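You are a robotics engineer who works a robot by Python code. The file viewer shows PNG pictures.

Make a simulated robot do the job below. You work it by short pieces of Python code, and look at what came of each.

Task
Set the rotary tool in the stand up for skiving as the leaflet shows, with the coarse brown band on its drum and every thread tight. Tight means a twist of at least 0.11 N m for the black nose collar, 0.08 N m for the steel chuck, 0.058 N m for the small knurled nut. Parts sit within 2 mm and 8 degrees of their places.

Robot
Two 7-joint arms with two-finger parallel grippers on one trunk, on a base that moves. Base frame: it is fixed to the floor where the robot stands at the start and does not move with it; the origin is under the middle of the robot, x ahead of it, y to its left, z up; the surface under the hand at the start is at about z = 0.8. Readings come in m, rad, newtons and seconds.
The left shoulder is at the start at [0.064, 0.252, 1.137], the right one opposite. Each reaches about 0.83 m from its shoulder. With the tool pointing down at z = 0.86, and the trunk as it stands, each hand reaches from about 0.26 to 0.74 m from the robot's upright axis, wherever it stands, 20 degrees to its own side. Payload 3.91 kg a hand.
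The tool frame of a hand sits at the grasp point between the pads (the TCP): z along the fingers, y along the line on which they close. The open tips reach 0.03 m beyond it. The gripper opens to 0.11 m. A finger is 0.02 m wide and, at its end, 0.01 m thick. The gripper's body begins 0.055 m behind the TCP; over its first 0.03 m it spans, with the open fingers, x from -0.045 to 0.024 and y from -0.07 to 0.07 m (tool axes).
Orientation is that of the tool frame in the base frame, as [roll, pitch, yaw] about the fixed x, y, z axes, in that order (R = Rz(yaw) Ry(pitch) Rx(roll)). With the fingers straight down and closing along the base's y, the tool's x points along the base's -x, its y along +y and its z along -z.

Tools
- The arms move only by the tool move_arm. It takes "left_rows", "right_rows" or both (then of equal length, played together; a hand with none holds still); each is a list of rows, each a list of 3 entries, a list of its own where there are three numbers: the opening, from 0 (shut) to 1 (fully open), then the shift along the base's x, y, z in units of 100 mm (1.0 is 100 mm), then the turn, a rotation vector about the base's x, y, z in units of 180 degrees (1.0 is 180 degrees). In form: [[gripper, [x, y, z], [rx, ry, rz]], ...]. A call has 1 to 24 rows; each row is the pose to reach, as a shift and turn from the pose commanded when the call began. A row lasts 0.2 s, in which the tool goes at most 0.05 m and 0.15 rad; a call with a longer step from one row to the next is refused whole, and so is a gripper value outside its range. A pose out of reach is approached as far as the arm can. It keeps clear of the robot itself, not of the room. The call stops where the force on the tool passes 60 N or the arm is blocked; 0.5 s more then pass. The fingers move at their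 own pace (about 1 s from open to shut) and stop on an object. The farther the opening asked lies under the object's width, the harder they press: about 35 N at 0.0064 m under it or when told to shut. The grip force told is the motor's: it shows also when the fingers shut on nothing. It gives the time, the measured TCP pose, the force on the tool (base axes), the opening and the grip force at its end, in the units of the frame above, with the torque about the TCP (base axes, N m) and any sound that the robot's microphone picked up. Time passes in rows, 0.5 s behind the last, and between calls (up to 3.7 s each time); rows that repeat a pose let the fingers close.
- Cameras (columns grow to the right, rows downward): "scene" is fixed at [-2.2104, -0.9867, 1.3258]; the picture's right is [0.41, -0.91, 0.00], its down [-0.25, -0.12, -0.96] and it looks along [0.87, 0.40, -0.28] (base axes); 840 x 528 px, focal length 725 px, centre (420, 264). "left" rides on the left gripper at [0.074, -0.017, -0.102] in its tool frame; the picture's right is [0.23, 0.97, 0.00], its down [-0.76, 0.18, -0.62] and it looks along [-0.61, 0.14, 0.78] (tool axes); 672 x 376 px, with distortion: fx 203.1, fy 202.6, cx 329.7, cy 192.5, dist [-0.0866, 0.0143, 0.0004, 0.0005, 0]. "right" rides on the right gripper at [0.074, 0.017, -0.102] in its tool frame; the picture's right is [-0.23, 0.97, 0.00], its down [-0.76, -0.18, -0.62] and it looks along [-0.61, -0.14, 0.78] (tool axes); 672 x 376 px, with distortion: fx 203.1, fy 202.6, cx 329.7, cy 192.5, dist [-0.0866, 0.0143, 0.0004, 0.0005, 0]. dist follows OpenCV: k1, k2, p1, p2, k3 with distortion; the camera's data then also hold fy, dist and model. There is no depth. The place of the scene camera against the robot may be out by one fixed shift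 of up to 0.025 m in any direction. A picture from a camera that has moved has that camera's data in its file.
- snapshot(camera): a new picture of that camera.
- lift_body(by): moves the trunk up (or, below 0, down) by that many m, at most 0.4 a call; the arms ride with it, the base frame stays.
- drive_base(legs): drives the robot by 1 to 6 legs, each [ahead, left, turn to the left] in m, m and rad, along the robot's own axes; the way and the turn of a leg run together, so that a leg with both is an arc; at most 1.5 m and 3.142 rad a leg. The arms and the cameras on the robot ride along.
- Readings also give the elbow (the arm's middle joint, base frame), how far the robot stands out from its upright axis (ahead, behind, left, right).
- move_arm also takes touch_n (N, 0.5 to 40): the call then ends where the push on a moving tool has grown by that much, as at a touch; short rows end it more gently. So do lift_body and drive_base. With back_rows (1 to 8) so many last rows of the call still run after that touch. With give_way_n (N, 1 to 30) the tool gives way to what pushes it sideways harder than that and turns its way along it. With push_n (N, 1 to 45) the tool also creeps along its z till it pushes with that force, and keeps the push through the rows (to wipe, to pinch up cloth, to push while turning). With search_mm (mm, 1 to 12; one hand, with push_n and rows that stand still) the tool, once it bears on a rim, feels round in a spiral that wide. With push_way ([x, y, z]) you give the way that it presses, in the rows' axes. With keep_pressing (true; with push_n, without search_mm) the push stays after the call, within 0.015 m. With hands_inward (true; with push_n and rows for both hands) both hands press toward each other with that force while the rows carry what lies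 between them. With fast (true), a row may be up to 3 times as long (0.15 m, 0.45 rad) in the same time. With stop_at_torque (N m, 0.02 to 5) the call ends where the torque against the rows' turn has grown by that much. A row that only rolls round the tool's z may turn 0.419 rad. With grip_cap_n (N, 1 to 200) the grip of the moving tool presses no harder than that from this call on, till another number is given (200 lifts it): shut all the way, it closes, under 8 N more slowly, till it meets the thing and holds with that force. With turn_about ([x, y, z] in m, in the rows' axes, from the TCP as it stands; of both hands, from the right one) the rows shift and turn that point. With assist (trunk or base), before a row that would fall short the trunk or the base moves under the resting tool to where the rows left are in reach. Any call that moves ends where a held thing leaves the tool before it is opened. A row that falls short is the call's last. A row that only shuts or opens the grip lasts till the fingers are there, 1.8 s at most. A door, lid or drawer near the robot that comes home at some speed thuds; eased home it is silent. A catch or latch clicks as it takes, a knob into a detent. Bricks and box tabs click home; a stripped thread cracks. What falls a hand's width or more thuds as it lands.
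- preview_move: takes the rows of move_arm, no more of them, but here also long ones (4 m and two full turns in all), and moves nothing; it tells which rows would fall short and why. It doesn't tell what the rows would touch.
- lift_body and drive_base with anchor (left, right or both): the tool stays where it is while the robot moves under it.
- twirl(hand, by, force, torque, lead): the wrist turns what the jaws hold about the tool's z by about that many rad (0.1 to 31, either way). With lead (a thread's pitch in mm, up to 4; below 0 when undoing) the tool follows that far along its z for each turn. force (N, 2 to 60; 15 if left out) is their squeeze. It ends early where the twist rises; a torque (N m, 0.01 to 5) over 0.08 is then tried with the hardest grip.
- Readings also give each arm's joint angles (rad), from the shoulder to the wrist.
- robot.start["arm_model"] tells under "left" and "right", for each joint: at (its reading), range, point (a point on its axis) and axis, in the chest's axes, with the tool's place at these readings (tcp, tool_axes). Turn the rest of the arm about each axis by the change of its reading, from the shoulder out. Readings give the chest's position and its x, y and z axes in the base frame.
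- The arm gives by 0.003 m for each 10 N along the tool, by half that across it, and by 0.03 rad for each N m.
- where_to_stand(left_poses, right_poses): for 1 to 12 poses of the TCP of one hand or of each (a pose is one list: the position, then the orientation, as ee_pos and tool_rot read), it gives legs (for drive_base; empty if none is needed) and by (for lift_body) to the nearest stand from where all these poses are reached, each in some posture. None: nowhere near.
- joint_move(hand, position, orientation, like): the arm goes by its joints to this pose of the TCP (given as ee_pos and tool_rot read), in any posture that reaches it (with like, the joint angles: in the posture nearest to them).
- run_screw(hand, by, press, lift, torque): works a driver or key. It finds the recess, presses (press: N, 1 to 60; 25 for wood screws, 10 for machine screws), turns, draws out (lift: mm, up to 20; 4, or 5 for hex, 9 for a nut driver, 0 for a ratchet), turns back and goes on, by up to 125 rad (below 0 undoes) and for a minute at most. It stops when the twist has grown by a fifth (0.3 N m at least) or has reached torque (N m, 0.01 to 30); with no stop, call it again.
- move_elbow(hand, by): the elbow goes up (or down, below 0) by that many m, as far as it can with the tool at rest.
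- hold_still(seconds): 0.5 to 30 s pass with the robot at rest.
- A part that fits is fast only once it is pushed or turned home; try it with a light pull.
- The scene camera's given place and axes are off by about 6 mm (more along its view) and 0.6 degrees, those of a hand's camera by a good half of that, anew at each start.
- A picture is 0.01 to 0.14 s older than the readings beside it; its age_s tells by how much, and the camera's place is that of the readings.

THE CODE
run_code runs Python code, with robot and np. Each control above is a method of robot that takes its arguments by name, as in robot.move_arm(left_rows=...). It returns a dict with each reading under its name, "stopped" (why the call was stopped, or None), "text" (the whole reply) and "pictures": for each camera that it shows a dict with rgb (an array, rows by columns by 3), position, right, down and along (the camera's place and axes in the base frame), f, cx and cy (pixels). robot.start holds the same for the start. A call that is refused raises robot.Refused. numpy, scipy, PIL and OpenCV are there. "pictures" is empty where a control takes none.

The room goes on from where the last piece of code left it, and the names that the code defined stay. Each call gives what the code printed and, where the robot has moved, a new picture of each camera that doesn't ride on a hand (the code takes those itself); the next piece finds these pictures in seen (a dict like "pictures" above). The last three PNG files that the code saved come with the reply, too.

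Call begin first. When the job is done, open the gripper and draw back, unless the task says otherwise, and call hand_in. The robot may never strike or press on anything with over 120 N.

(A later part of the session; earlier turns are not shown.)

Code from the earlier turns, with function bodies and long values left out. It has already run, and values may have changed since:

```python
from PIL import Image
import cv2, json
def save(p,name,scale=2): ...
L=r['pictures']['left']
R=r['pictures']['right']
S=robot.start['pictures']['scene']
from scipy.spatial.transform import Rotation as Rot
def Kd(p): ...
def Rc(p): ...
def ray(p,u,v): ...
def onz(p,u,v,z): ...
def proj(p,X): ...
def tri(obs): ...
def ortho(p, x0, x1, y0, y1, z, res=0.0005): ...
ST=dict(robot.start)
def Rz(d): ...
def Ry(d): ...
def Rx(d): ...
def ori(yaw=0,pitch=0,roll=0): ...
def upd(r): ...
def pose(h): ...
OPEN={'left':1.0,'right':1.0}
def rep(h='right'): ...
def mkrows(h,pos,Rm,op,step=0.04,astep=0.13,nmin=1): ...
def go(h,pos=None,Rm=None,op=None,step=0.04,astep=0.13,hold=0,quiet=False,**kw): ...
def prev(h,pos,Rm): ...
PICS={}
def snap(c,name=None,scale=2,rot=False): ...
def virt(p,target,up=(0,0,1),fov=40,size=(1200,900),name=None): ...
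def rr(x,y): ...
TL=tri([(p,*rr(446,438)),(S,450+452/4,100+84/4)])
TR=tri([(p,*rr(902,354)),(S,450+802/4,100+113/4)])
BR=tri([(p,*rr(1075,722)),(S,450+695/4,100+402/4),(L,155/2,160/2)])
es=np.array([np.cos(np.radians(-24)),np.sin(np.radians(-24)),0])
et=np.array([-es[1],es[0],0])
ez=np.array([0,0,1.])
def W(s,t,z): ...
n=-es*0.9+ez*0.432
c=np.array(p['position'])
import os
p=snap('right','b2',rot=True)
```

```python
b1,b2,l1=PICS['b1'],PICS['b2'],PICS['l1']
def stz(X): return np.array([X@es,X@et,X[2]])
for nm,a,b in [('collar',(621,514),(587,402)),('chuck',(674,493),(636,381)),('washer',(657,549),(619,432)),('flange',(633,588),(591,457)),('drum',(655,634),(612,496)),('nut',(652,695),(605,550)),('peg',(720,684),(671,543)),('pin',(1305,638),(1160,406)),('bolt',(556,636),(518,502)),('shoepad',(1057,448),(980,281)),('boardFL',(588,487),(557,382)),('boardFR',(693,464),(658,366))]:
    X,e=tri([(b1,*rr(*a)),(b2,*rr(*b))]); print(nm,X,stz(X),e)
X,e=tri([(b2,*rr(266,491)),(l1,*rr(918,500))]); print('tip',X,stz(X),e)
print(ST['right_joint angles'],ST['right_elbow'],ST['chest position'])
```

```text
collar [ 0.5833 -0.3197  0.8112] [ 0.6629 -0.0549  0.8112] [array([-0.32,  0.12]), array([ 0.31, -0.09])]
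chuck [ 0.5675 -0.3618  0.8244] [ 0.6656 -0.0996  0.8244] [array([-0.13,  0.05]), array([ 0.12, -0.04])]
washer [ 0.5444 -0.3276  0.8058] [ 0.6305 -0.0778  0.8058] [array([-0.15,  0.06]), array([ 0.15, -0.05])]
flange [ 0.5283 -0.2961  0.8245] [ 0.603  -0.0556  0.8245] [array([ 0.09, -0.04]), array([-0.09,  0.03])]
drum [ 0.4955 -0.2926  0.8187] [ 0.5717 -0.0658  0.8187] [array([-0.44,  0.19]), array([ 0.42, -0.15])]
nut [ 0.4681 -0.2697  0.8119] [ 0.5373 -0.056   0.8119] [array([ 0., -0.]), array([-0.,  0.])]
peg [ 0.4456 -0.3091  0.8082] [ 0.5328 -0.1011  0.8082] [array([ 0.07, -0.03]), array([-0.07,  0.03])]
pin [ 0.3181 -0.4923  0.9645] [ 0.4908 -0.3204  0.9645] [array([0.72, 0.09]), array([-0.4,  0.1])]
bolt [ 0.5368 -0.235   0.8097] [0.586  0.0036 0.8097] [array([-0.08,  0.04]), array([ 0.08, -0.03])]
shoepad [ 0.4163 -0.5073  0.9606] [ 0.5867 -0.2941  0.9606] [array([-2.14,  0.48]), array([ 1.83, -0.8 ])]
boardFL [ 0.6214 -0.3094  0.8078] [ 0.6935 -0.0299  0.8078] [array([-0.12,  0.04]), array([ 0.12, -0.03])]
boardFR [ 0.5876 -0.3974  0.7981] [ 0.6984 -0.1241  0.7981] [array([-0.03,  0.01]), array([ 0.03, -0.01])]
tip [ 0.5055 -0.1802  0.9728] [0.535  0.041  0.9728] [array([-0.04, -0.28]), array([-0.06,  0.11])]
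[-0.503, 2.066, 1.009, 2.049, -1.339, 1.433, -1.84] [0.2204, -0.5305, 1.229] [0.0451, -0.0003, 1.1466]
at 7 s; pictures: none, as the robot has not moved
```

```python
go('right',W(0.53,-0.125,0.91),ori(-24,0),hold=1)
p=snap('right','b3',rot=True)
go('right',W(0.63,-0.125,0.90),ori(-24,0),hold=1)
p=snap('right','b4',rot=True)
pl=snap('left','l2',rot=True)
```

```text
right t 8.6 p [ 0.4323 -0.3311  0.9092] rot [-3.141  0.002  2.729] F [-0.2, 0.6, 0.7] T [-0.01, -0.01, -0.01] open 0.1099 gf 0.1 stop None
right t 9.7 p [ 0.5232 -0.3681  0.9014] rot [3.142 0.002 2.719] F [-0.3, 0.0, 0.1] T [-0.02, -0.08, 0.01] open 0.1099 gf 0.0 stop None
at 10 s; pictures: scene, b3.png, b4.png, l2.png
```

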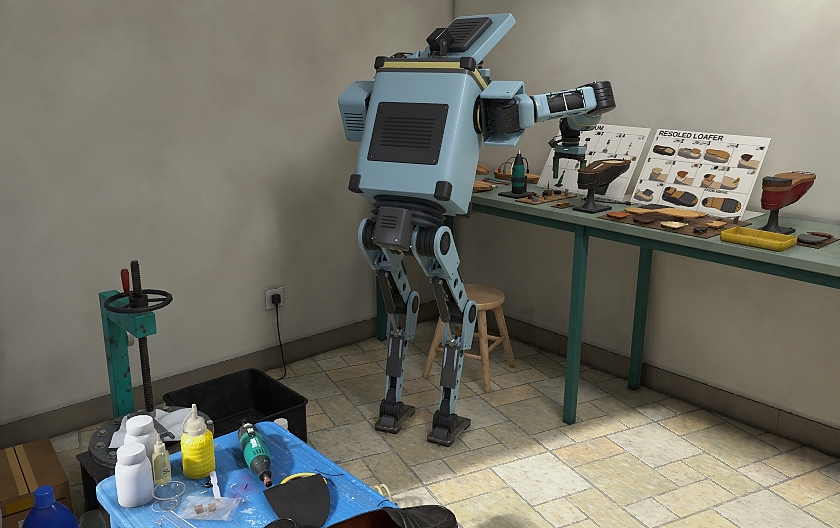

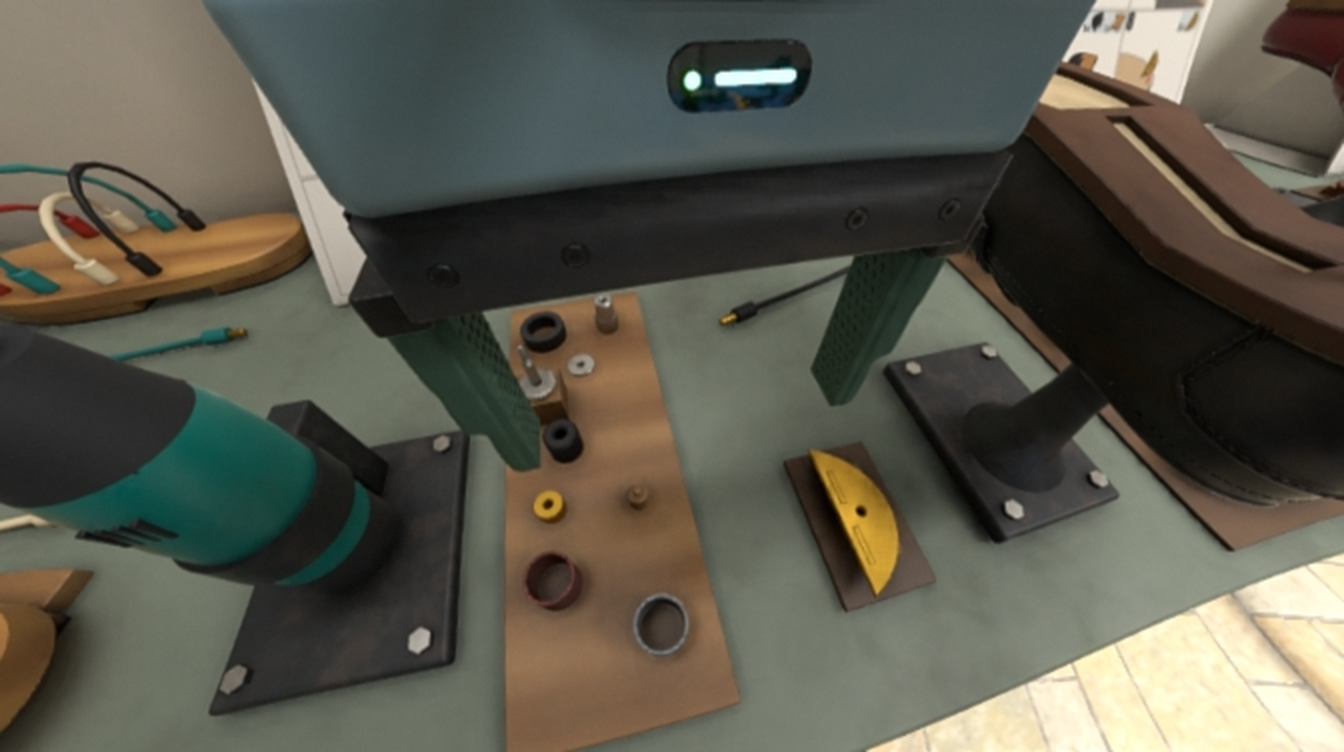

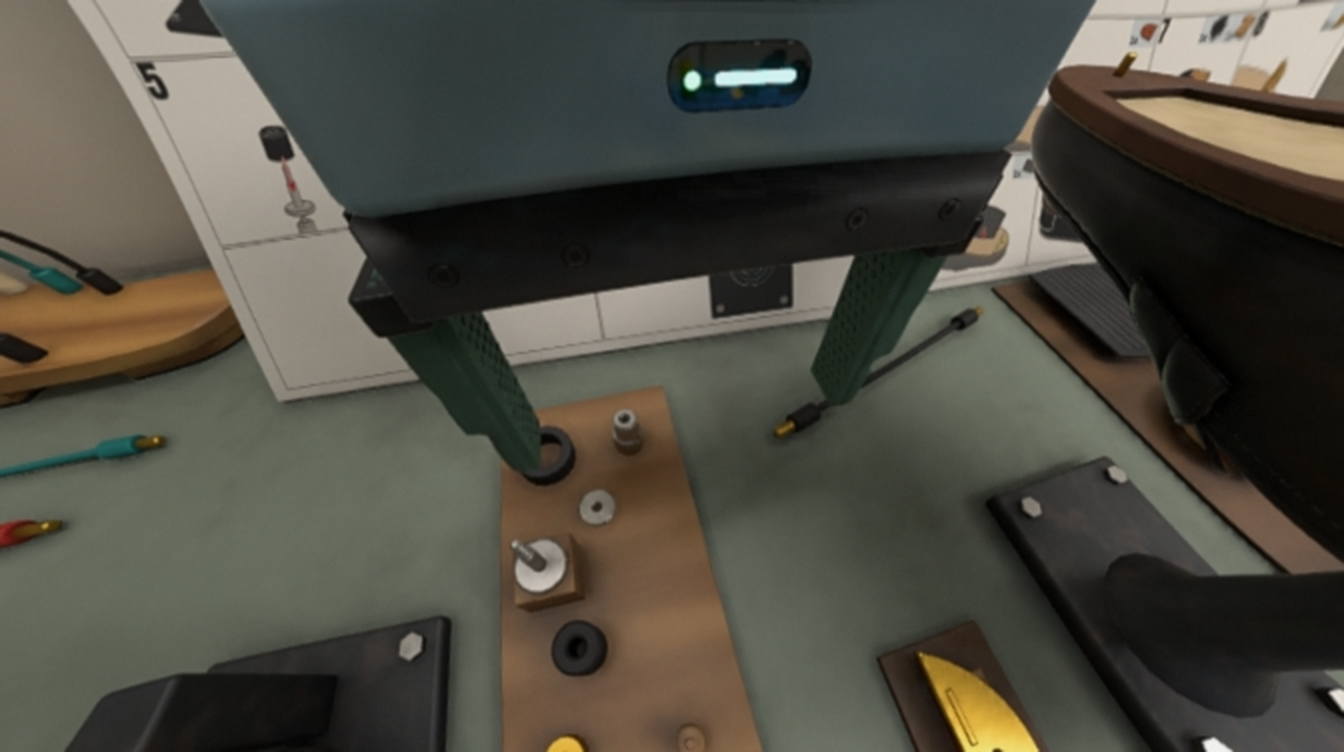

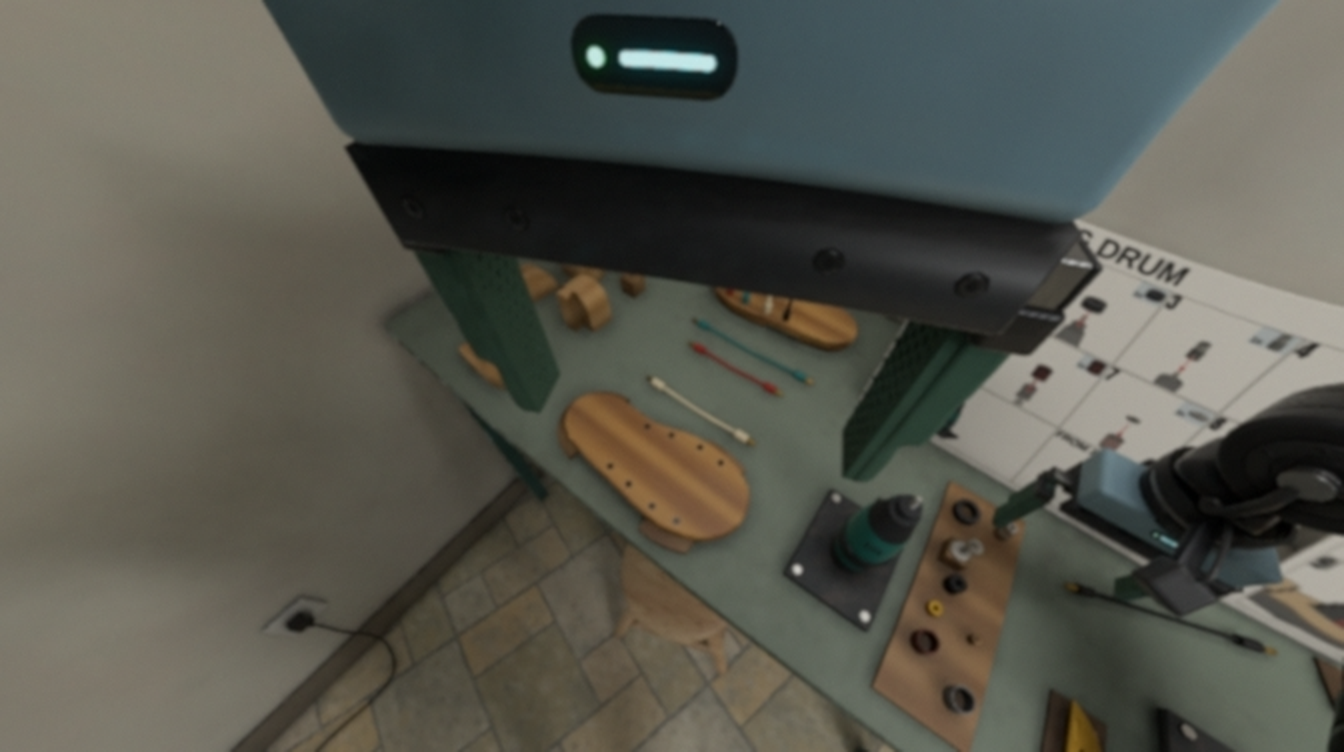

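```python
b3,b4=PICS['b3'],PICS['b4']
a=virt(b3,W(0.535,-0.08,0.81),up=es,fov=30,size=(1200,600))['rgb']
b=virt(b4,W(0.535,-0.08,0.81),up=es,fov=30,size=(1200,600))['rgb']
Image.fromarray(np.vstack([a,b])).save('c.png')
virt(b4,W(0.635,-0.075,0.815),up=es,fov=45,size=(1200,1000),name='d')
```

```text
at 10 s; pictures: c.png, d.png
```

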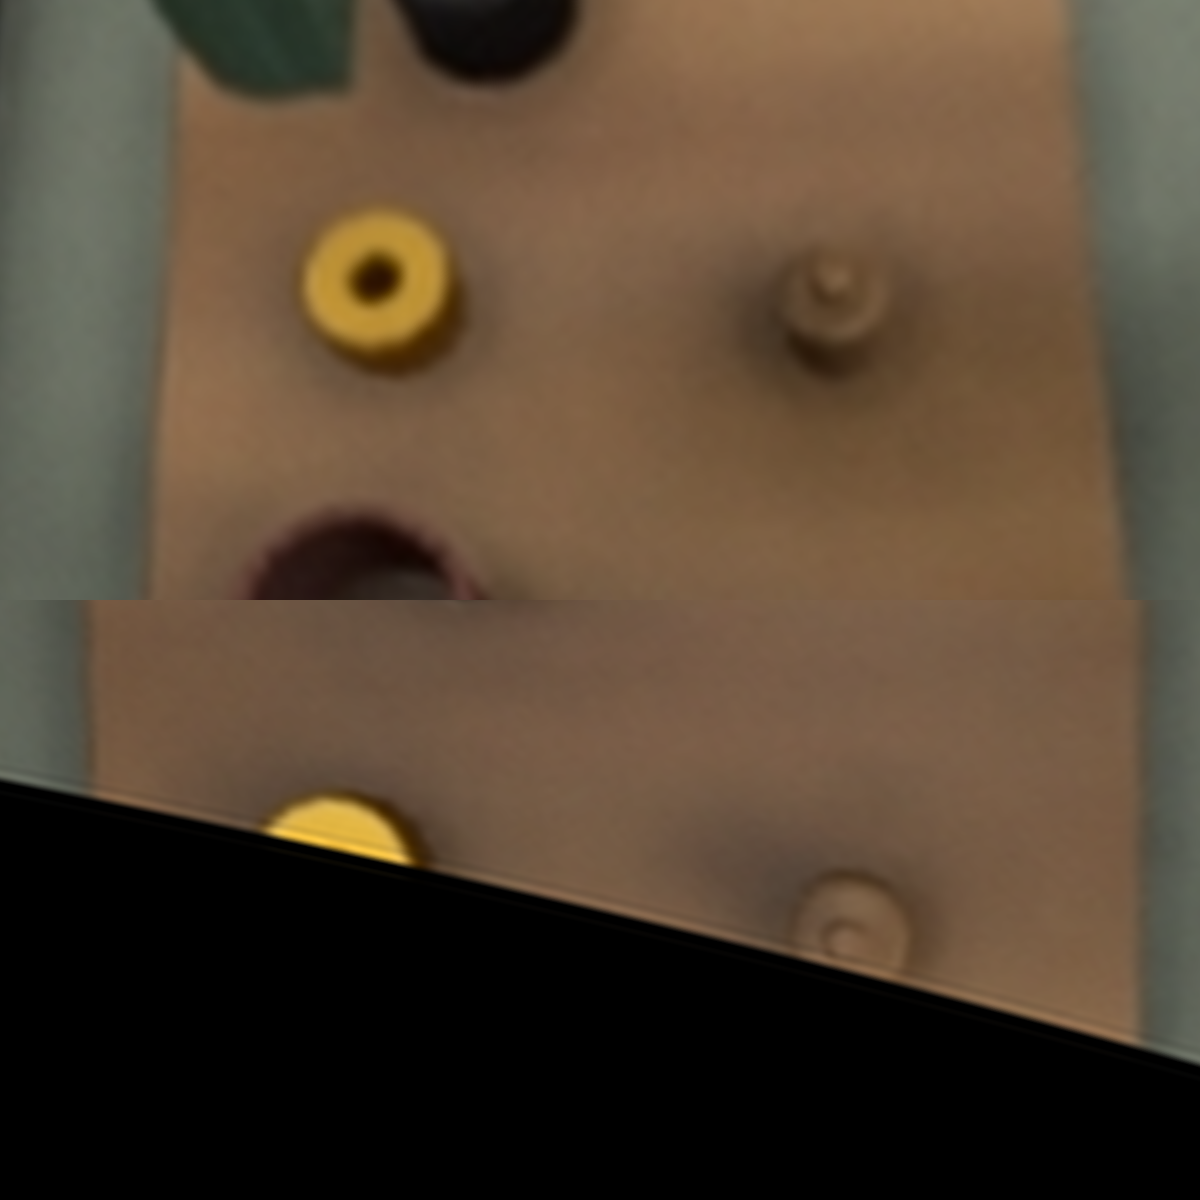

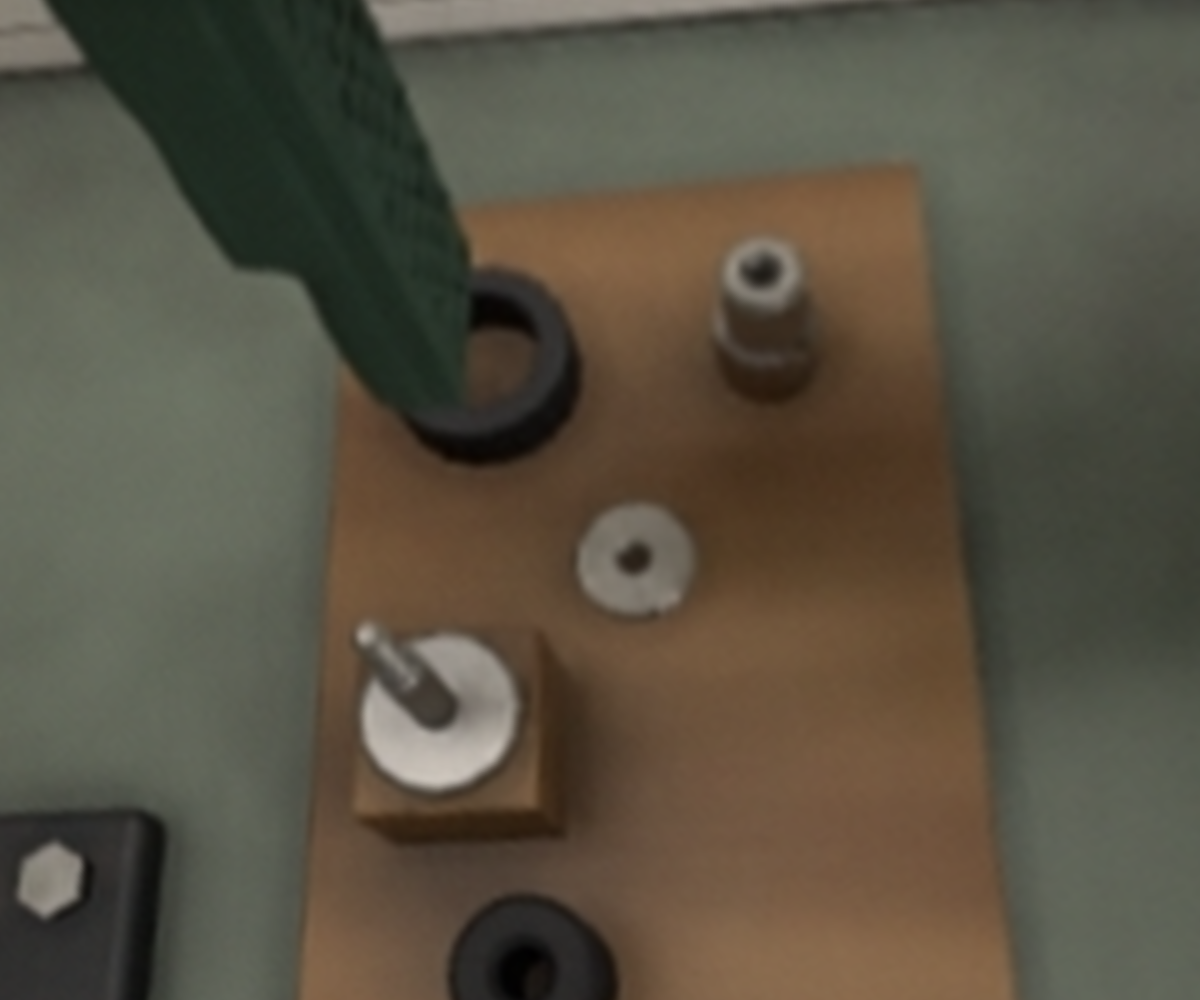

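```python
def qs(c,name):
    p=robot.snapshot(camera=c)['pictures'][c]; p['tcp']=pose(c); PICS[name]=p; return p
def settle(s=0.5):
    return upd(robot.hold_still(seconds=s))
for nm,(s,t,z,yaw) in dict(c1=(0.60,-0.125,0.91,-60),c2=(0.57,-0.135,0.92,-114),c3=(0.57,-0.125,0.92,10),c4=(0.58,-0.11,0.92,45)).items():
    go('right',W(s,t,z),ori(yaw,0),hold=1)
    settle()
    print(ST['right_joint angles'],ST['right_ee_pos'],ST['right_tool_rot'])
    qs('right',nm)
Image.fromarray(np.vstack([np.hstack([PICS[k]['rgb'][::-1,::-1] for k in ks]) for ks in (('c1','c2'),('c3','c4'))])).save('m.png')
```

```text
right t 11.3 p [ 0.4986 -0.3599  0.9103] rot [ 3.137 -0.002  2.099] F [0.1, -0.4, 0.3] T [0.04, 0.01, -0.01] open 0.1099 gf 0.0 stop None
[-0.693, 2.136, 0.909, 1.785, -1.414, 1.223, -1.419] [0.4987, -0.3599, 0.9101] [3.138, -0.002, 2.097]
right t 13.7 p [ 0.4644 -0.3551  0.9196] rot [-3.141 -0.001  1.149] F [-0.2, 0.8, 0.1] T [-0.01, 0.0, -0.01] open 0.1099 gf 0.1 stop None
[-0.585, 2.079, 0.84, 1.929, -1.429, 1.236, -0.4] [0.4646, -0.3552, 0.9196] [-3.14, 0.0, 1.153]
right t 18.0 p [ 0.4708 -0.3464  0.9196] rot [ 3.138  0.    -2.966] F [0.2, 0.8, -0.1] T [0.01, -0.02, -0.02] open 0.1099 gf 0.1 stop None
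[-0.628, 2.093, 0.902, 1.916, -1.435, 1.258, -2.546] [0.4708, -0.3464, 0.9195] [3.14, 0.0, -2.968]
right t 20.2 p [ 0.4821 -0.3368  0.9198] rot [ 3.139 -0.001 -2.481] F [-0.7, 0.6, 0.2] T [0.0, 0.01, -0.02] open 0.1099 gf 0.0 stop None
[-0.972, 2.056, 1.347, 1.881, -1.548, 1.445, -3.014] [0.4818, -0.3369, 0.92] [3.139, -0.001, -2.481]
at 21 s; pictures: scene, m.png
```

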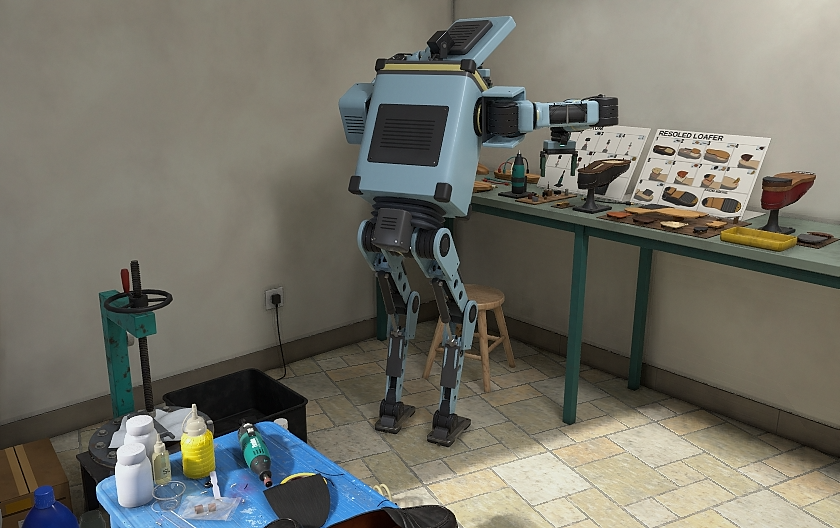

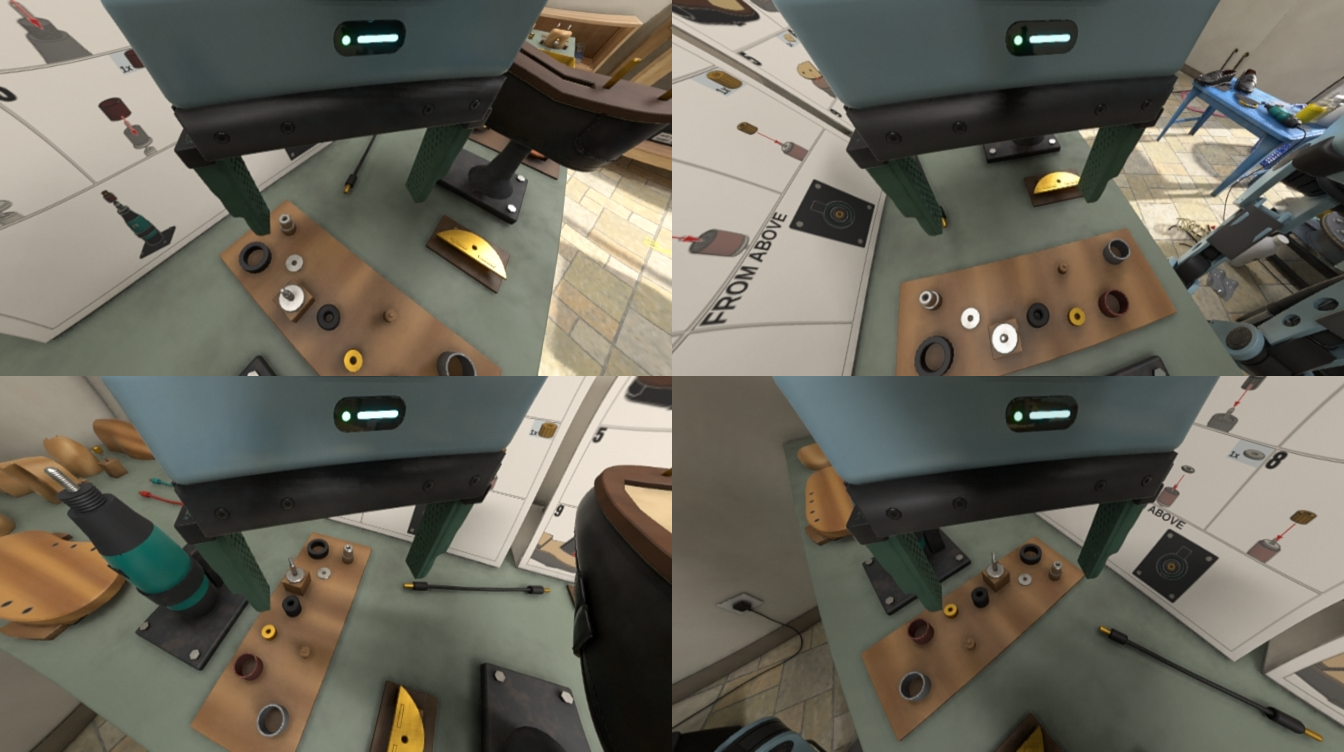

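```python
FE={'nut':W(0.5373,-0.056,0.812),'washer':W(0.6305,-0.0778,0.806),'flange':W(0.603,-0.0556,0.8245),'drum':W(0.5717,-0.0658,0.8187),'chuck':W(0.6656,-0.0996,0.8244),'collar':W(0.6629,-0.0549,0.813),'brown':np.array([0.4296,-0.2528,0.8183]),'grey':np.array([0.387,-0.2811,0.8194]),'bolt':W(0.586,0.0036,0.8097)}
def patch(p,X,half=0.02,res=0.00025):
    n=int(round(half/res)); a=np.arange(-n,n+1)*res
    Y,Xx=np.meshgrid(X[1]-a,X[0]-a)
    uv=proj(p,np.stack([Xx.ravel(),Y.ravel(),np.full(Xx.size,X[2])],1)).reshape(Xx.shape+(2,)).astype(np.float32)
    return cv2.remap(p['rgb'],uv[...,0],uv[...,1],cv2.INTER_CUBIC)
def cross(im,col=(0,255,0)):
    im=im.copy(); h,w=im.shape[:2]; im[h//2,::4]=col; im[::4,w//2]=col; return im
views=['b1','b2','b3','b4','c1','c2','c3','c4']
Image.fromarray(np.vstack([np.hstack([cross(patch(PICS[v],FE[f])) for f in FE]) for v in views])).save('m.png')
```

```text
at 21 s; pictures: m.png
```

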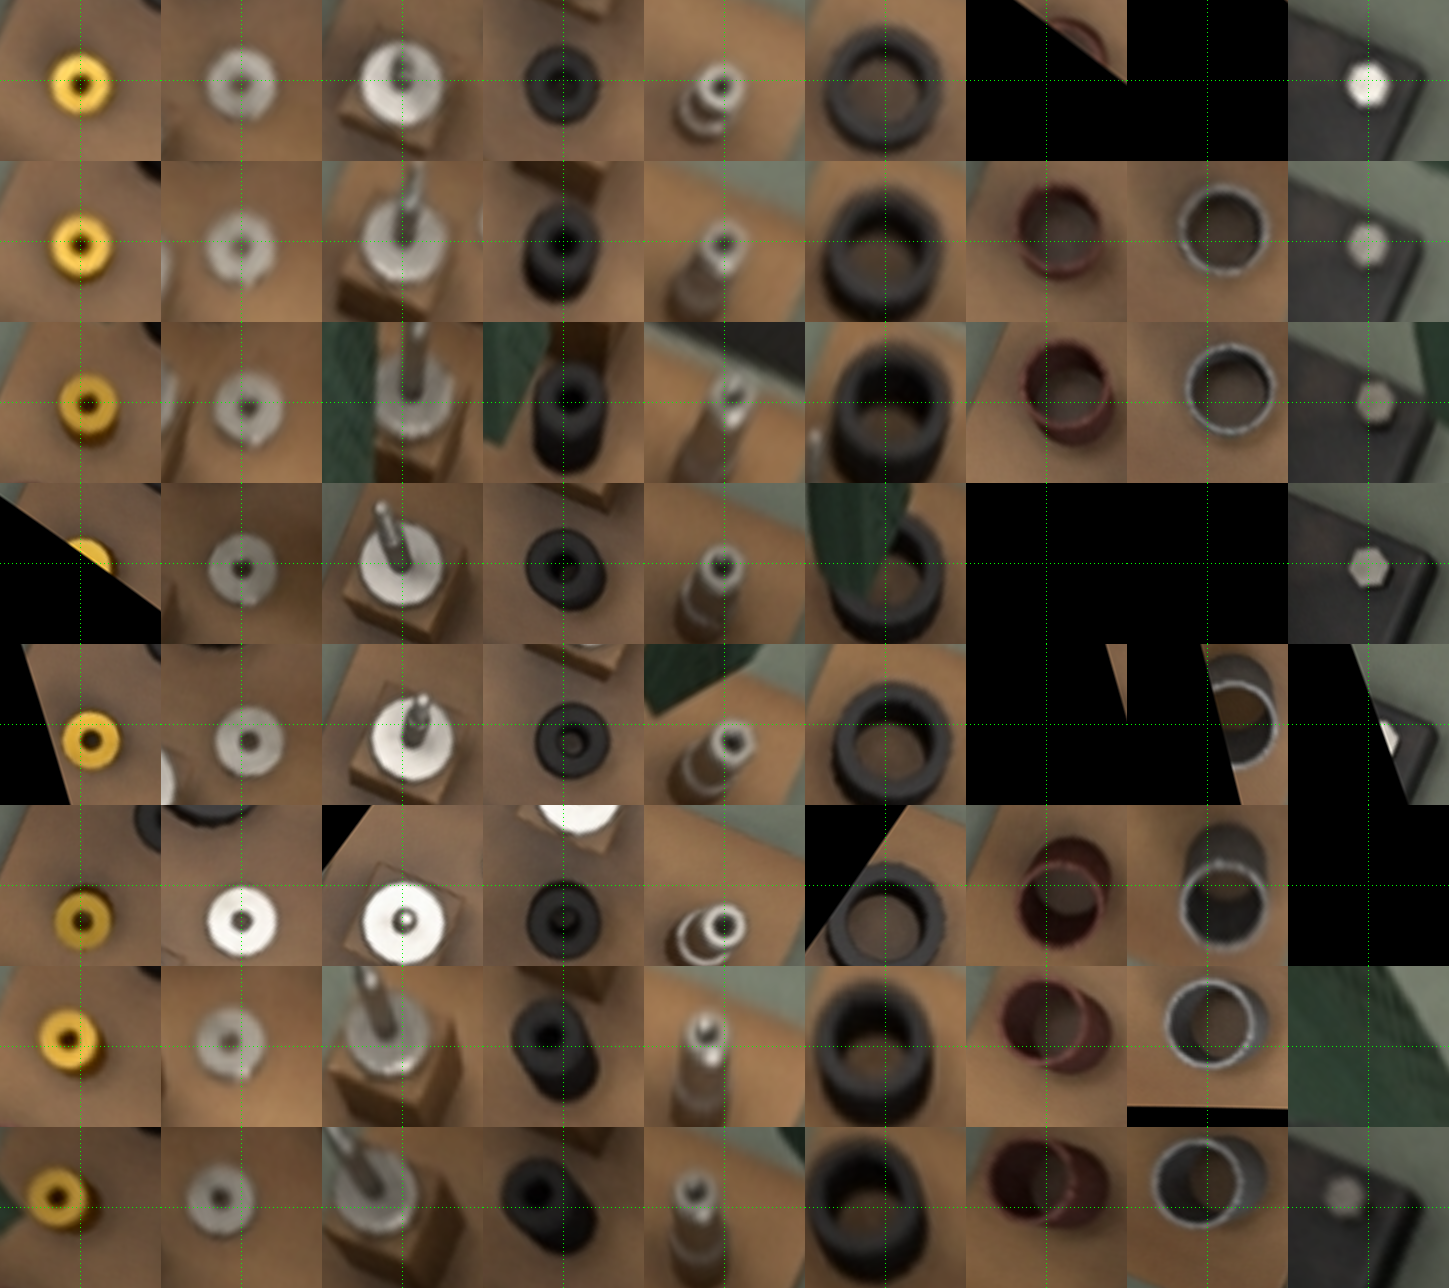

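```python
from scipy.optimize import least_squares
from scipy.ndimage import gaussian_filter, map_coordinates
res=0.00025
def ringT(ro,ri,inner,ring,outer,R):
    n=int(R/res); a=np.arange(-n,n+1)*res; r=np.hypot(*np.meshgrid(a,a))
    T=np.where(r<ri,inner,np.where(r<ro,ring,outer)).astype(np.float32)
    return gaussian_filter(T,2.5).astype(np.float32),(r<R).astype(np.float32)
def chan(im,k):
    im=im.astype(np.float32)
    return {'nut':im[...,0]+im[...,1]-1.5*im[...,2],'washer':im[...,2],'flange':im[...,2],'drum':im.mean(2),'chuck':im.mean(2),'grey':im[...,2],'bolt':im.mean(2),'collar':im[...,2]-0.5*im[...,0],'brown':im[...,0]-1.2*im[...,1]}[k.rstrip('0123456789')]
TP={'nut':ringT(.007,.0024,0,1,0.2,.009),'washer':ringT(.0085,.0024,0,1,0,.0105),'flange':ringT(.010,.0,1,1,0,.012),'chuck':ringT(.005,.0022,0,1,0.5,.0052),'grey':ringT(.0112,.0098,0,1,0.2,.013),'bolt':ringT(.0048,0,1,1,0,.007),'collar':ringT(.0145,.0098,0,1,0,.017),'brown':ringT(.0112,.0098,0,1,0.,.013),'drum':ringT(.009,.0036,0,1,1,.0065)}
def detect(p,k,X,half=0.028):
    im=patch(p,X,half); T,M=TP[k.rstrip('0123456789')]
    c=cv2.matchTemplate(chan(im,k),T,cv2.TM_CCOEFF_NORMED,mask=M); c=np.nan_to_num(c,nan=0,posinf=0,neginf=0); c[c>1.001]=0
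    i,j=np.unravel_index(np.argmax(c[1:-1,1:-1]),(c.shape[0]-2,c.shape[1]-2)); i+=1;j+=1
    di=0.5*(c[i-1,j]-c[i+1,j])/(c[i-1,j]-2*c[i,j]+c[i+1,j]); dj=0.5*(c[i,j-1]-c[i,j+1])/(c[i,j-1]-2*c[i,j]+c[i,j+1])
    n=(c.shape[0]-1)/2
    Y=X-np.array([(i+di-n)*res,(j+dj-n)*res,0])
    return Y,c[i,j]
bad={('nut','b4'),('flange','b3'),('chuck','b3'),('collar','b4'),('collar','c2'),('brown','b1'),('brown','b4'),('brown','c1'),('grey','b1'),('grey','b4'),('grey','c1'),('bolt','c1'),('bolt','c2'),('bolt','c3')}
OBS=[]
for k in ['nut','washer','chuck','grey','bolt','collar','flange']:
    for v in views:
        if (k,v) in bad: continue
        Y,sc=detect(PICS[v],k,FE[k]); 
        if sc>0.6: OBS.append((k,v,proj(PICS[v],Y)))
        print(k,v,np.round((Y-FE[k])[:2]*1000,1),round(float(sc),2),end=' | ')
    print()
def corr(p,x):
    q=dict(p); M=Rc(p); q['position']=np.array(p['position'])+M@x[:3]
    M2=M@Rot.from_rotvec(x[3:6]).as_matrix(); q['right'],q['down'],q['along']=M2.T
    if len(x)>6: q['f']=p['f']*(1+x[6]); q['fy']=p['fy']*(1+x[6])
    return q
def BA(OBS,FE,nx=6):
    ks=sorted({o[0] for o in OBS})
    def f(x):
        C={v:corr(PICS[v],x[:nx]) for v in {o[1] for o in OBS}}
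        r=[proj(C[v],x[nx+3*ks.index(k):nx+3*ks.index(k)+3])-uv for k,v,uv in OBS]
        return np.concatenate(r+[x[:3]/0.004*0.3,x[3:6]/0.007*0.3,x[6:nx]/0.01*0.3])
    s=least_squares(f,np.concatenate([np.zeros(nx)]+[FE[k] for k in ks]),loss='soft_l1',f_scale=0.3,x_scale=0.001)
    r=f(s.x)[:2*len(OBS)].reshape(-1,2)
    cov=np.linalg.inv(s.jac.T@s.jac)*0.3**2
    print('x',s.x[:nx]*1000,'sd',np.sqrt(np.diag(cov))[:nx]*1000,'rms',np.sqrt((r**2).mean()))
    for v in sorted({o[1] for o in OBS}): print(v,[(o[0],tuple(np.round(e,1).tolist())) for o,e in zip(OBS,r) if o[1]==v])
    F={k:s.x[nx+3*i:nx+3*i+3] for i,k in enumerate(ks)}
    for k in F: print(k,F[k],stz(F[k]))
    return s.x[:nx],F
XC,F=BA(OBS,FE)
```

```text
nut b1 [-1.  -0.1] 0.99 | nut b2 [-1.  -0.1] 0.98 | nut b3 [-0.4 -2. ] 0.98 | nut c1 [-4.  -2.7] 0.99 | nut c2 [-9.  -0.5] 0.98 | nut c3 [1.6 3. ] 0.98 | nut c4 [2.4 5.7] 0.98 | 
washer b1 [-0.8 -0.1] 0.94 | washer b2 [-1.7  0. ] 0.95 | washer b3 [-1.4 -2.1] 0.93 | washer b4 [-1.5 -0.3] 0.94 | washer c1 [-4.4 -2. ] 0.96 | washer c2 [-9.  -0.2] 0.99 | washer c3 [0.9 2.6] 0.92 | washer c4 [2. 5.] 0.95 | 
chuck b1 [-1.5  0.7] 0.94 | chuck b2 [-0.6  0.1] 0.86 | chuck b4 [-1.1  0.5] 0.89 | chuck c1 [-4.6 -2.1] 0.91 | chuck c2 [-10.2   0. ] 0.89 | chuck c3 [2.5 3.9] 0.76 | chuck c4 [3.5 7. ] 0.86 | 
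grey b2 [ 2.8 -4.2] 0.92 | grey b3 [ 3.5 -5.8] 0.9 | grey c2 [-5.4 -4.2] 0.94 | grey c3 [ 5.6 -0.4] 0.95 | grey c4 [5.8 2.5] 0.95 | 
bolt b1 [-1.1  0.1] 0.98 | bolt b2 [-0.7  0.1] 0.98 | bolt b3 [ 0.2 -1.7] 0.96 | bolt b4 [-0.9 -0. ] 0.97 | bolt c4 [2.8 6. ] 0.98 | 
collar b1 [-0.3 -0.1] 0.77 | collar b2 [-0.6 -0.3] 0.77 | collar b3 [ 0.1 -2.2] 0.82 | collar c1 [-3.9 -2.3] 0.89 | collar c3 [1.9 3.3] 0.83 | collar c4 [2.6 5.4] 0.81 | 
flange b1 [-0.9  0.4] 0.75 | flange b2 [-0.4 -0.3] 0.58 | flange b4 [-0.5  0.3] 0.66 | flange c1 [-3.7 -2.4] 0.67 | flange c2 [-9.4 -0.3] 0.87 | flange c3 [2.2 3.1] 0.53 | flange c4 [3.  5.9] 0.55 | 
x [ 1.7542 -6.5985 -2.0948 -3.5237  0.7483 -8.7651] sd [0.3991 3.5205 4.431  1.802  1.9582 2.4113] rms 0.4062132763860736
b1 [('nut', (0.1, 0.2)), ('washer', (0.1, -0.3)), ('chuck', (0.2, -0.3)), ('bolt', (-0.1, -0.1)), ('collar', (0.0, -0.4)), ('flange', (-0.0, 0.2))]
b2 [('nut', (-0.4, 0.7)), ('washer', (-0.2, 0.4)), ('chuck', (-0.1, 0.1)), ('grey', (0.1, 0.8)), ('bolt', (-0.7, 0.4)), ('collar', (-0.2, 0.3))]
b3 [('nut', (0.5, -0.0)), ('washer', (0.8, -0.2)), ('grey', (0.9, -0.1)), ('bolt', (0.4, -0.2)), ('collar', (0.6, -0.0))]
b4 [('washer', (0.1, 0.7)), ('chuck', (0.1, 0.7)), ('bolt', (0.1, 0.4)), ('flange', (-0.1, 0.9))]
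c1 [('nut', (-0.0, -0.4)), ('washer', (0.1, 0.1)), ('chuck', (0.3, 0.1)), ('collar', (0.2, 0.1)), ('flange', (-0.1, -0.2))]
c2 [('nut', (-0.2, 0.0)), ('washer', (-0.2, 0.1)), ('chuck', (-0.1, 0.0)), ('grey', (-0.3, -0.0)), ('flange', (-0.4, -0.1))]
c3 [('nut', (-0.9, 0.1)), ('washer', (-0.4, -0.0)), ('chuck', (-0.4, -0.0)), ('grey', (-0.9, 0.0)), ('collar', (-0.6, 0.0))]
c4 [('nut', (-0.0, -0.8)), ('washer', (0.3, -0.8)), ('chuck', (0.4, -0.9)), ('grey', (0.1, -0.7)), ('bolt', (0.3, -0.9)), ('collar', (0.3, -0.5))]
bolt [ 0.5305 -0.2316  0.8095] [0.5788 0.0041 0.8095]
chuck [ 0.5608 -0.3555  0.8266] [ 0.6569 -0.0966  0.8266]
collar [ 0.5777 -0.3152  0.8128] [ 0.656  -0.0529  0.8128]
flange [ 0.5227 -0.2919  0.8256] [ 0.5963 -0.0541  0.8256]
grey [ 0.3865 -0.282   0.8194] [ 0.4678 -0.1004  0.8194]
nut [ 0.4631 -0.2665  0.8108] [ 0.5314 -0.0551  0.8108]
washer [ 0.5394 -0.3234  0.8038] [ 0.6243 -0.076   0.8038]
at 21 s; pictures: none, as the robot has not moved
```

```python
go('right',W(0.56,-0.10,1.04),ori(10,0),hold=1)
go('right',W(0.535,0.04,1.04),ori(-24,0),hold=1)
settle(); qs('right','t1'); print(ST['right_joint angles'],ST['right_elbow'])
for nm,(s,t,z,yaw) in dict(t2=(0.535,0.04,1.03,20),t3=(0.535,0.04,1.03,-70),t4=(0.535,0.04,1.03,-114)).items():
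    go('right',W(s,t,z),ori(yaw,0),hold=1)
    settle()
    print(ST['right_joint angles'],stz(np.array(ST['right_ee_pos'])),ST['right_tool_rot'])
    qs('right',nm)
Image.fromarray(np.vstack([np.hstack([PICS[k]['rgb'][::-1,::-1] for k in ks]) for ks in (('t1','t2'),('t3','t4'))])).save('m.png')
```

```text
right t 22.1 p [ 0.4699 -0.3196  1.0414] rot [-3.136  0.002 -2.973] F [-1.0, -0.5, -0.6] T [-0.01, 0.0, -0.02] open 0.1099 gf 0.0 stop None
right t 23.7 p [ 0.5064 -0.181   1.0387] rot [-3.137  0.     2.727] F [-0.7, 0.8, -0.8] T [0.01, -0.03, 0.01] open 0.1099 gf 0.1 stop None
[-0.695, 2.487, 1.325, 1.747, -1.26, 1.525, -1.682] [0.3263, -0.4307, 1.2333]
right t 25.8 p [ 0.5051 -0.1814  1.0297] rot [ 3.138 -0.005 -2.795] F [1.0, 0.4, 0.8] T [-0.01, 0.0, -0.01] open 0.1099 gf 0.1 stop None
[-0.738, 2.475, 1.363, 1.759, -1.29, 1.539, -2.428] [0.5351 0.0397 1.0295] [3.138, -0.005, -2.797]
right t 29.3 p [ 0.5052 -0.1811  1.0302] rot [-3.138  0.003  1.924] F [-0.7, 0.2, -0.5] T [-0.01, -0.02, -0.02] open 0.1099 gf 0.0 stop None
[-0.646, 2.499, 1.23, 1.761, -1.229, 1.456, -0.89] [0.534  0.0395 1.0303] [-3.139, 0.004, 1.926]
right t 31.3 p [ 0.5058 -0.1819  1.0296] rot [ 3.134 -0.004  1.147] F [-0.5, -0.7, -0.3] T [0.0, -0.01, 0.02] open 0.1099 gf 0.1 stop None
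[-0.595, 2.512, 1.159, 1.765, -1.197, 1.403, -0.133] [0.5361 0.0398 1.0296] [3.133, -0.003, 1.152]
at 32 s; pictures: scene, m.png
```

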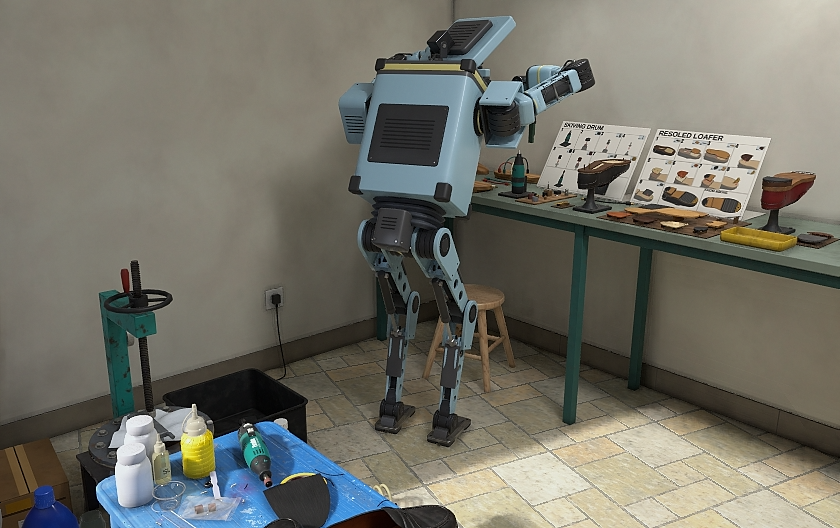

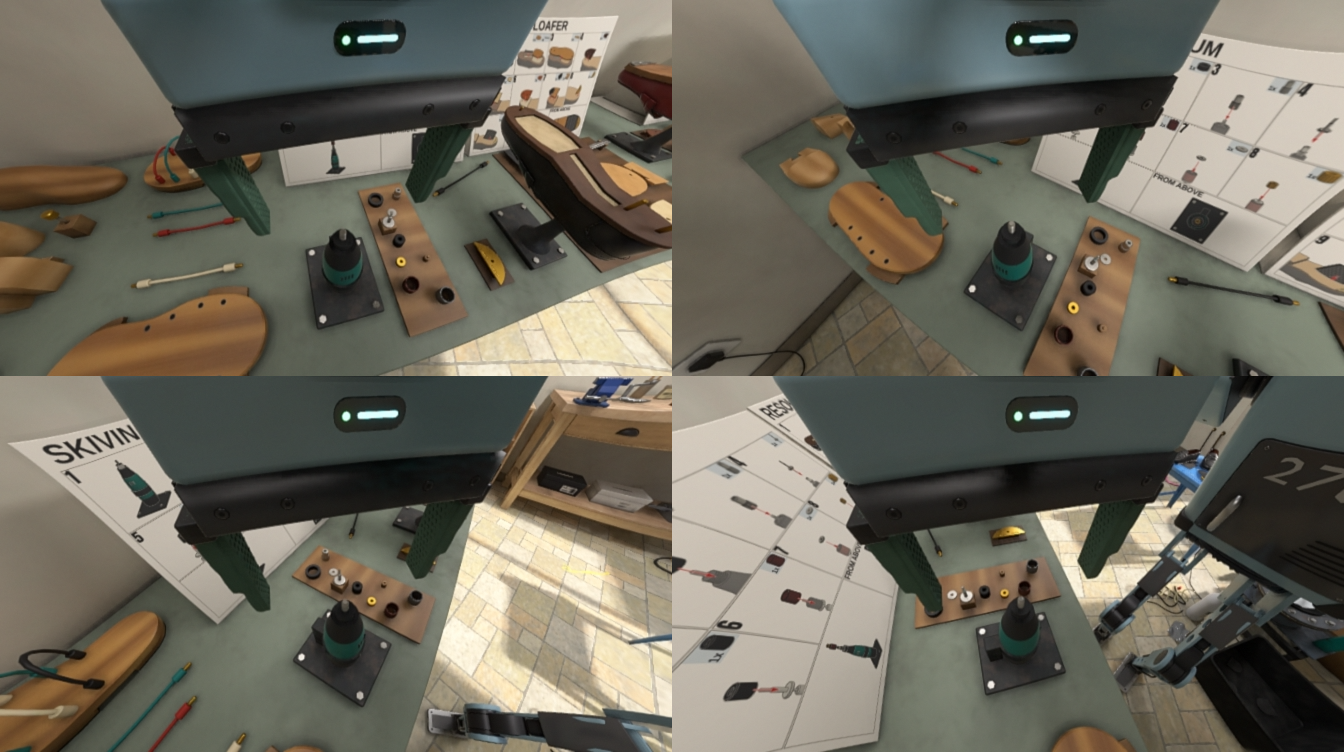

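```python
def C(v): return corr(PICS[v],XC)
tip=W(0.530,0.041,0.972)
ims=[cross(patch(C(v),tip,0.02,0.000125)) for v in ['t1','t2','t3','t4']]
ims2=[cross(patch(C(v),tip-ez*0.016,0.02,0.000125)) for v in ['t1','t2','t3','t4']]
Image.fromarray(np.vstack([np.hstack(ims),np.hstack(ims2)])).save('m.png')
virt(C('c3'),tip-ez*0.02,fov=30,size=(900,900),name='v')
prev('left',W(0.547,0.20,1.0),ori(-114,45))
```

```text
left hand would fall short: row 9, 10, 11, 12, 13, 14 (row 9: joint 7 at its end (1 is at the shoulder); short by 0.014 m and 0.122 rad; another posture of the arm reaches the last pose; with assist the robot looks for a place from which the rows are in reach)
at 32 s; pictures: scene, m.png, v.png
```

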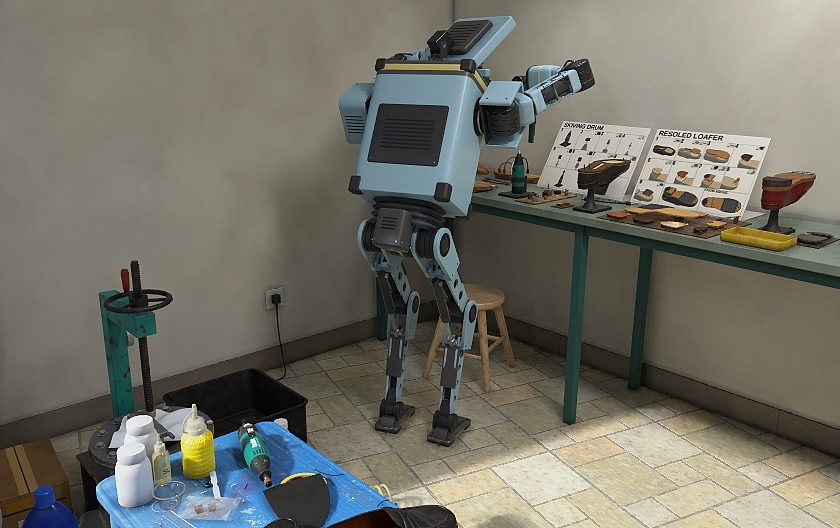

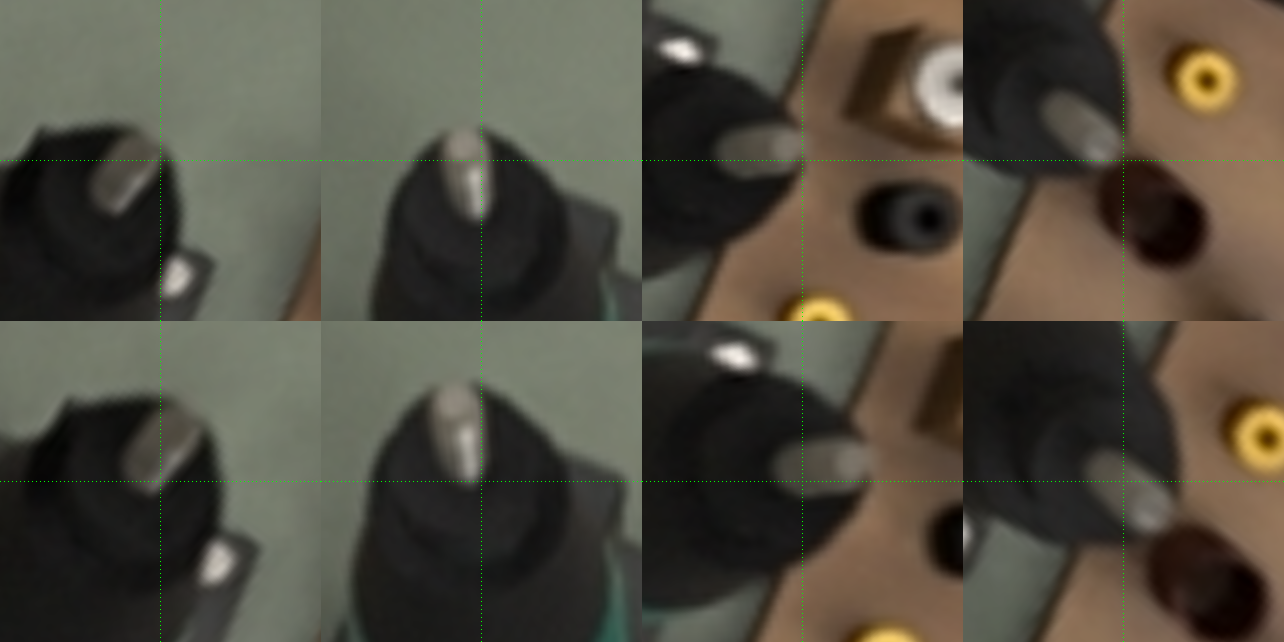

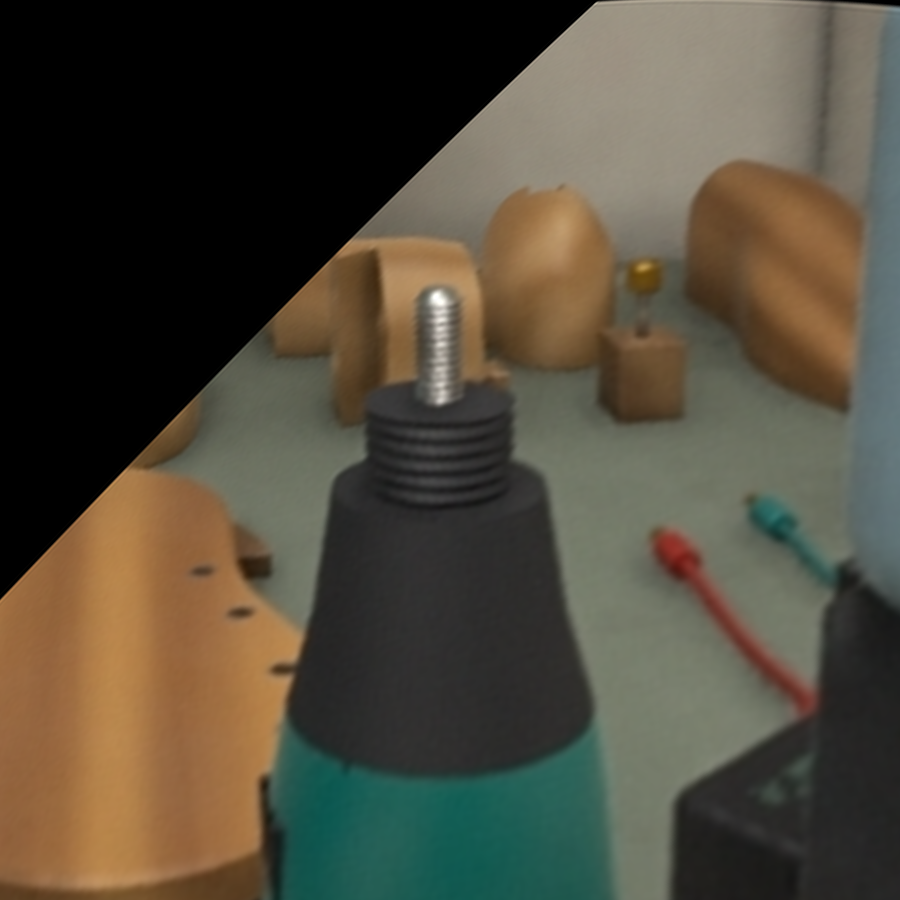

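```python
go('right',W(0.535,0.03,1.04),ori(-24,0),hold=1)
go('left',W(0.47,0.30,1.13),ori(0,0))
def spin(h,deg,op=None,astep=0.35,**kw):
    if op is not None: OPEN[h]=op
    p,Rm=pose(h); ax=-Rm[:,2]   # +deg = anticlockwise seen from above for a hand pointing down
    n=int(np.ceil(abs(np.radians(deg))/astep))
    rows=[[OPEN[h],[0,0,0],list(map(float,ax*deg/180*(i+1)/n))] for i in range(n)]
    r=upd(robot.move_arm(**{h+'_rows':rows},**kw)); rep(h); return r
spin('left',120); spin('left',120)
print(ST['left_joint angles'],ST['left_elbow'])
prev('left',W(0.547,0.20,1.0),ori(-114,45))
```

```text
right t 34.9 p [ 0.5    -0.1896  1.0416] rot [-3.136 -0.003  2.723] F [0.1, -0.5, 0.3] T [-0.01, 0.01, 0.03] open 0.1099 gf 0.1 stop None
left t 36.3 p [0.5516 0.0839 1.1295] rot [-3.141  0.    -3.141] F [-0.6, -0.6, 0.2] T [-0.03, -0.02, 0.03] open 0.1098 gf 0.1 stop None
left t 38.0 p [0.5515 0.0823 1.1296] rot [ 3.139  0.003 -1.041] F [0.6, 0.1, -0.4] T [0.0, -0.03, -0.03] open 0.1098 gf 0.0 stop None
left t 39.5 p [0.5517 0.0818 1.1293] rot [-3.139  0.     1.05 ] F [-0.1, 0.2, 0.3] T [0.02, 0.01, 0.01] open 0.1098 gf 0.1 stop None
[2.698, 0.234, -2.047, 1.285, -0.883, 1.508, 1.923] [0.3367, 0.3051, 1.3196]
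every row is in reach
at 40 s; pictures: scene
```

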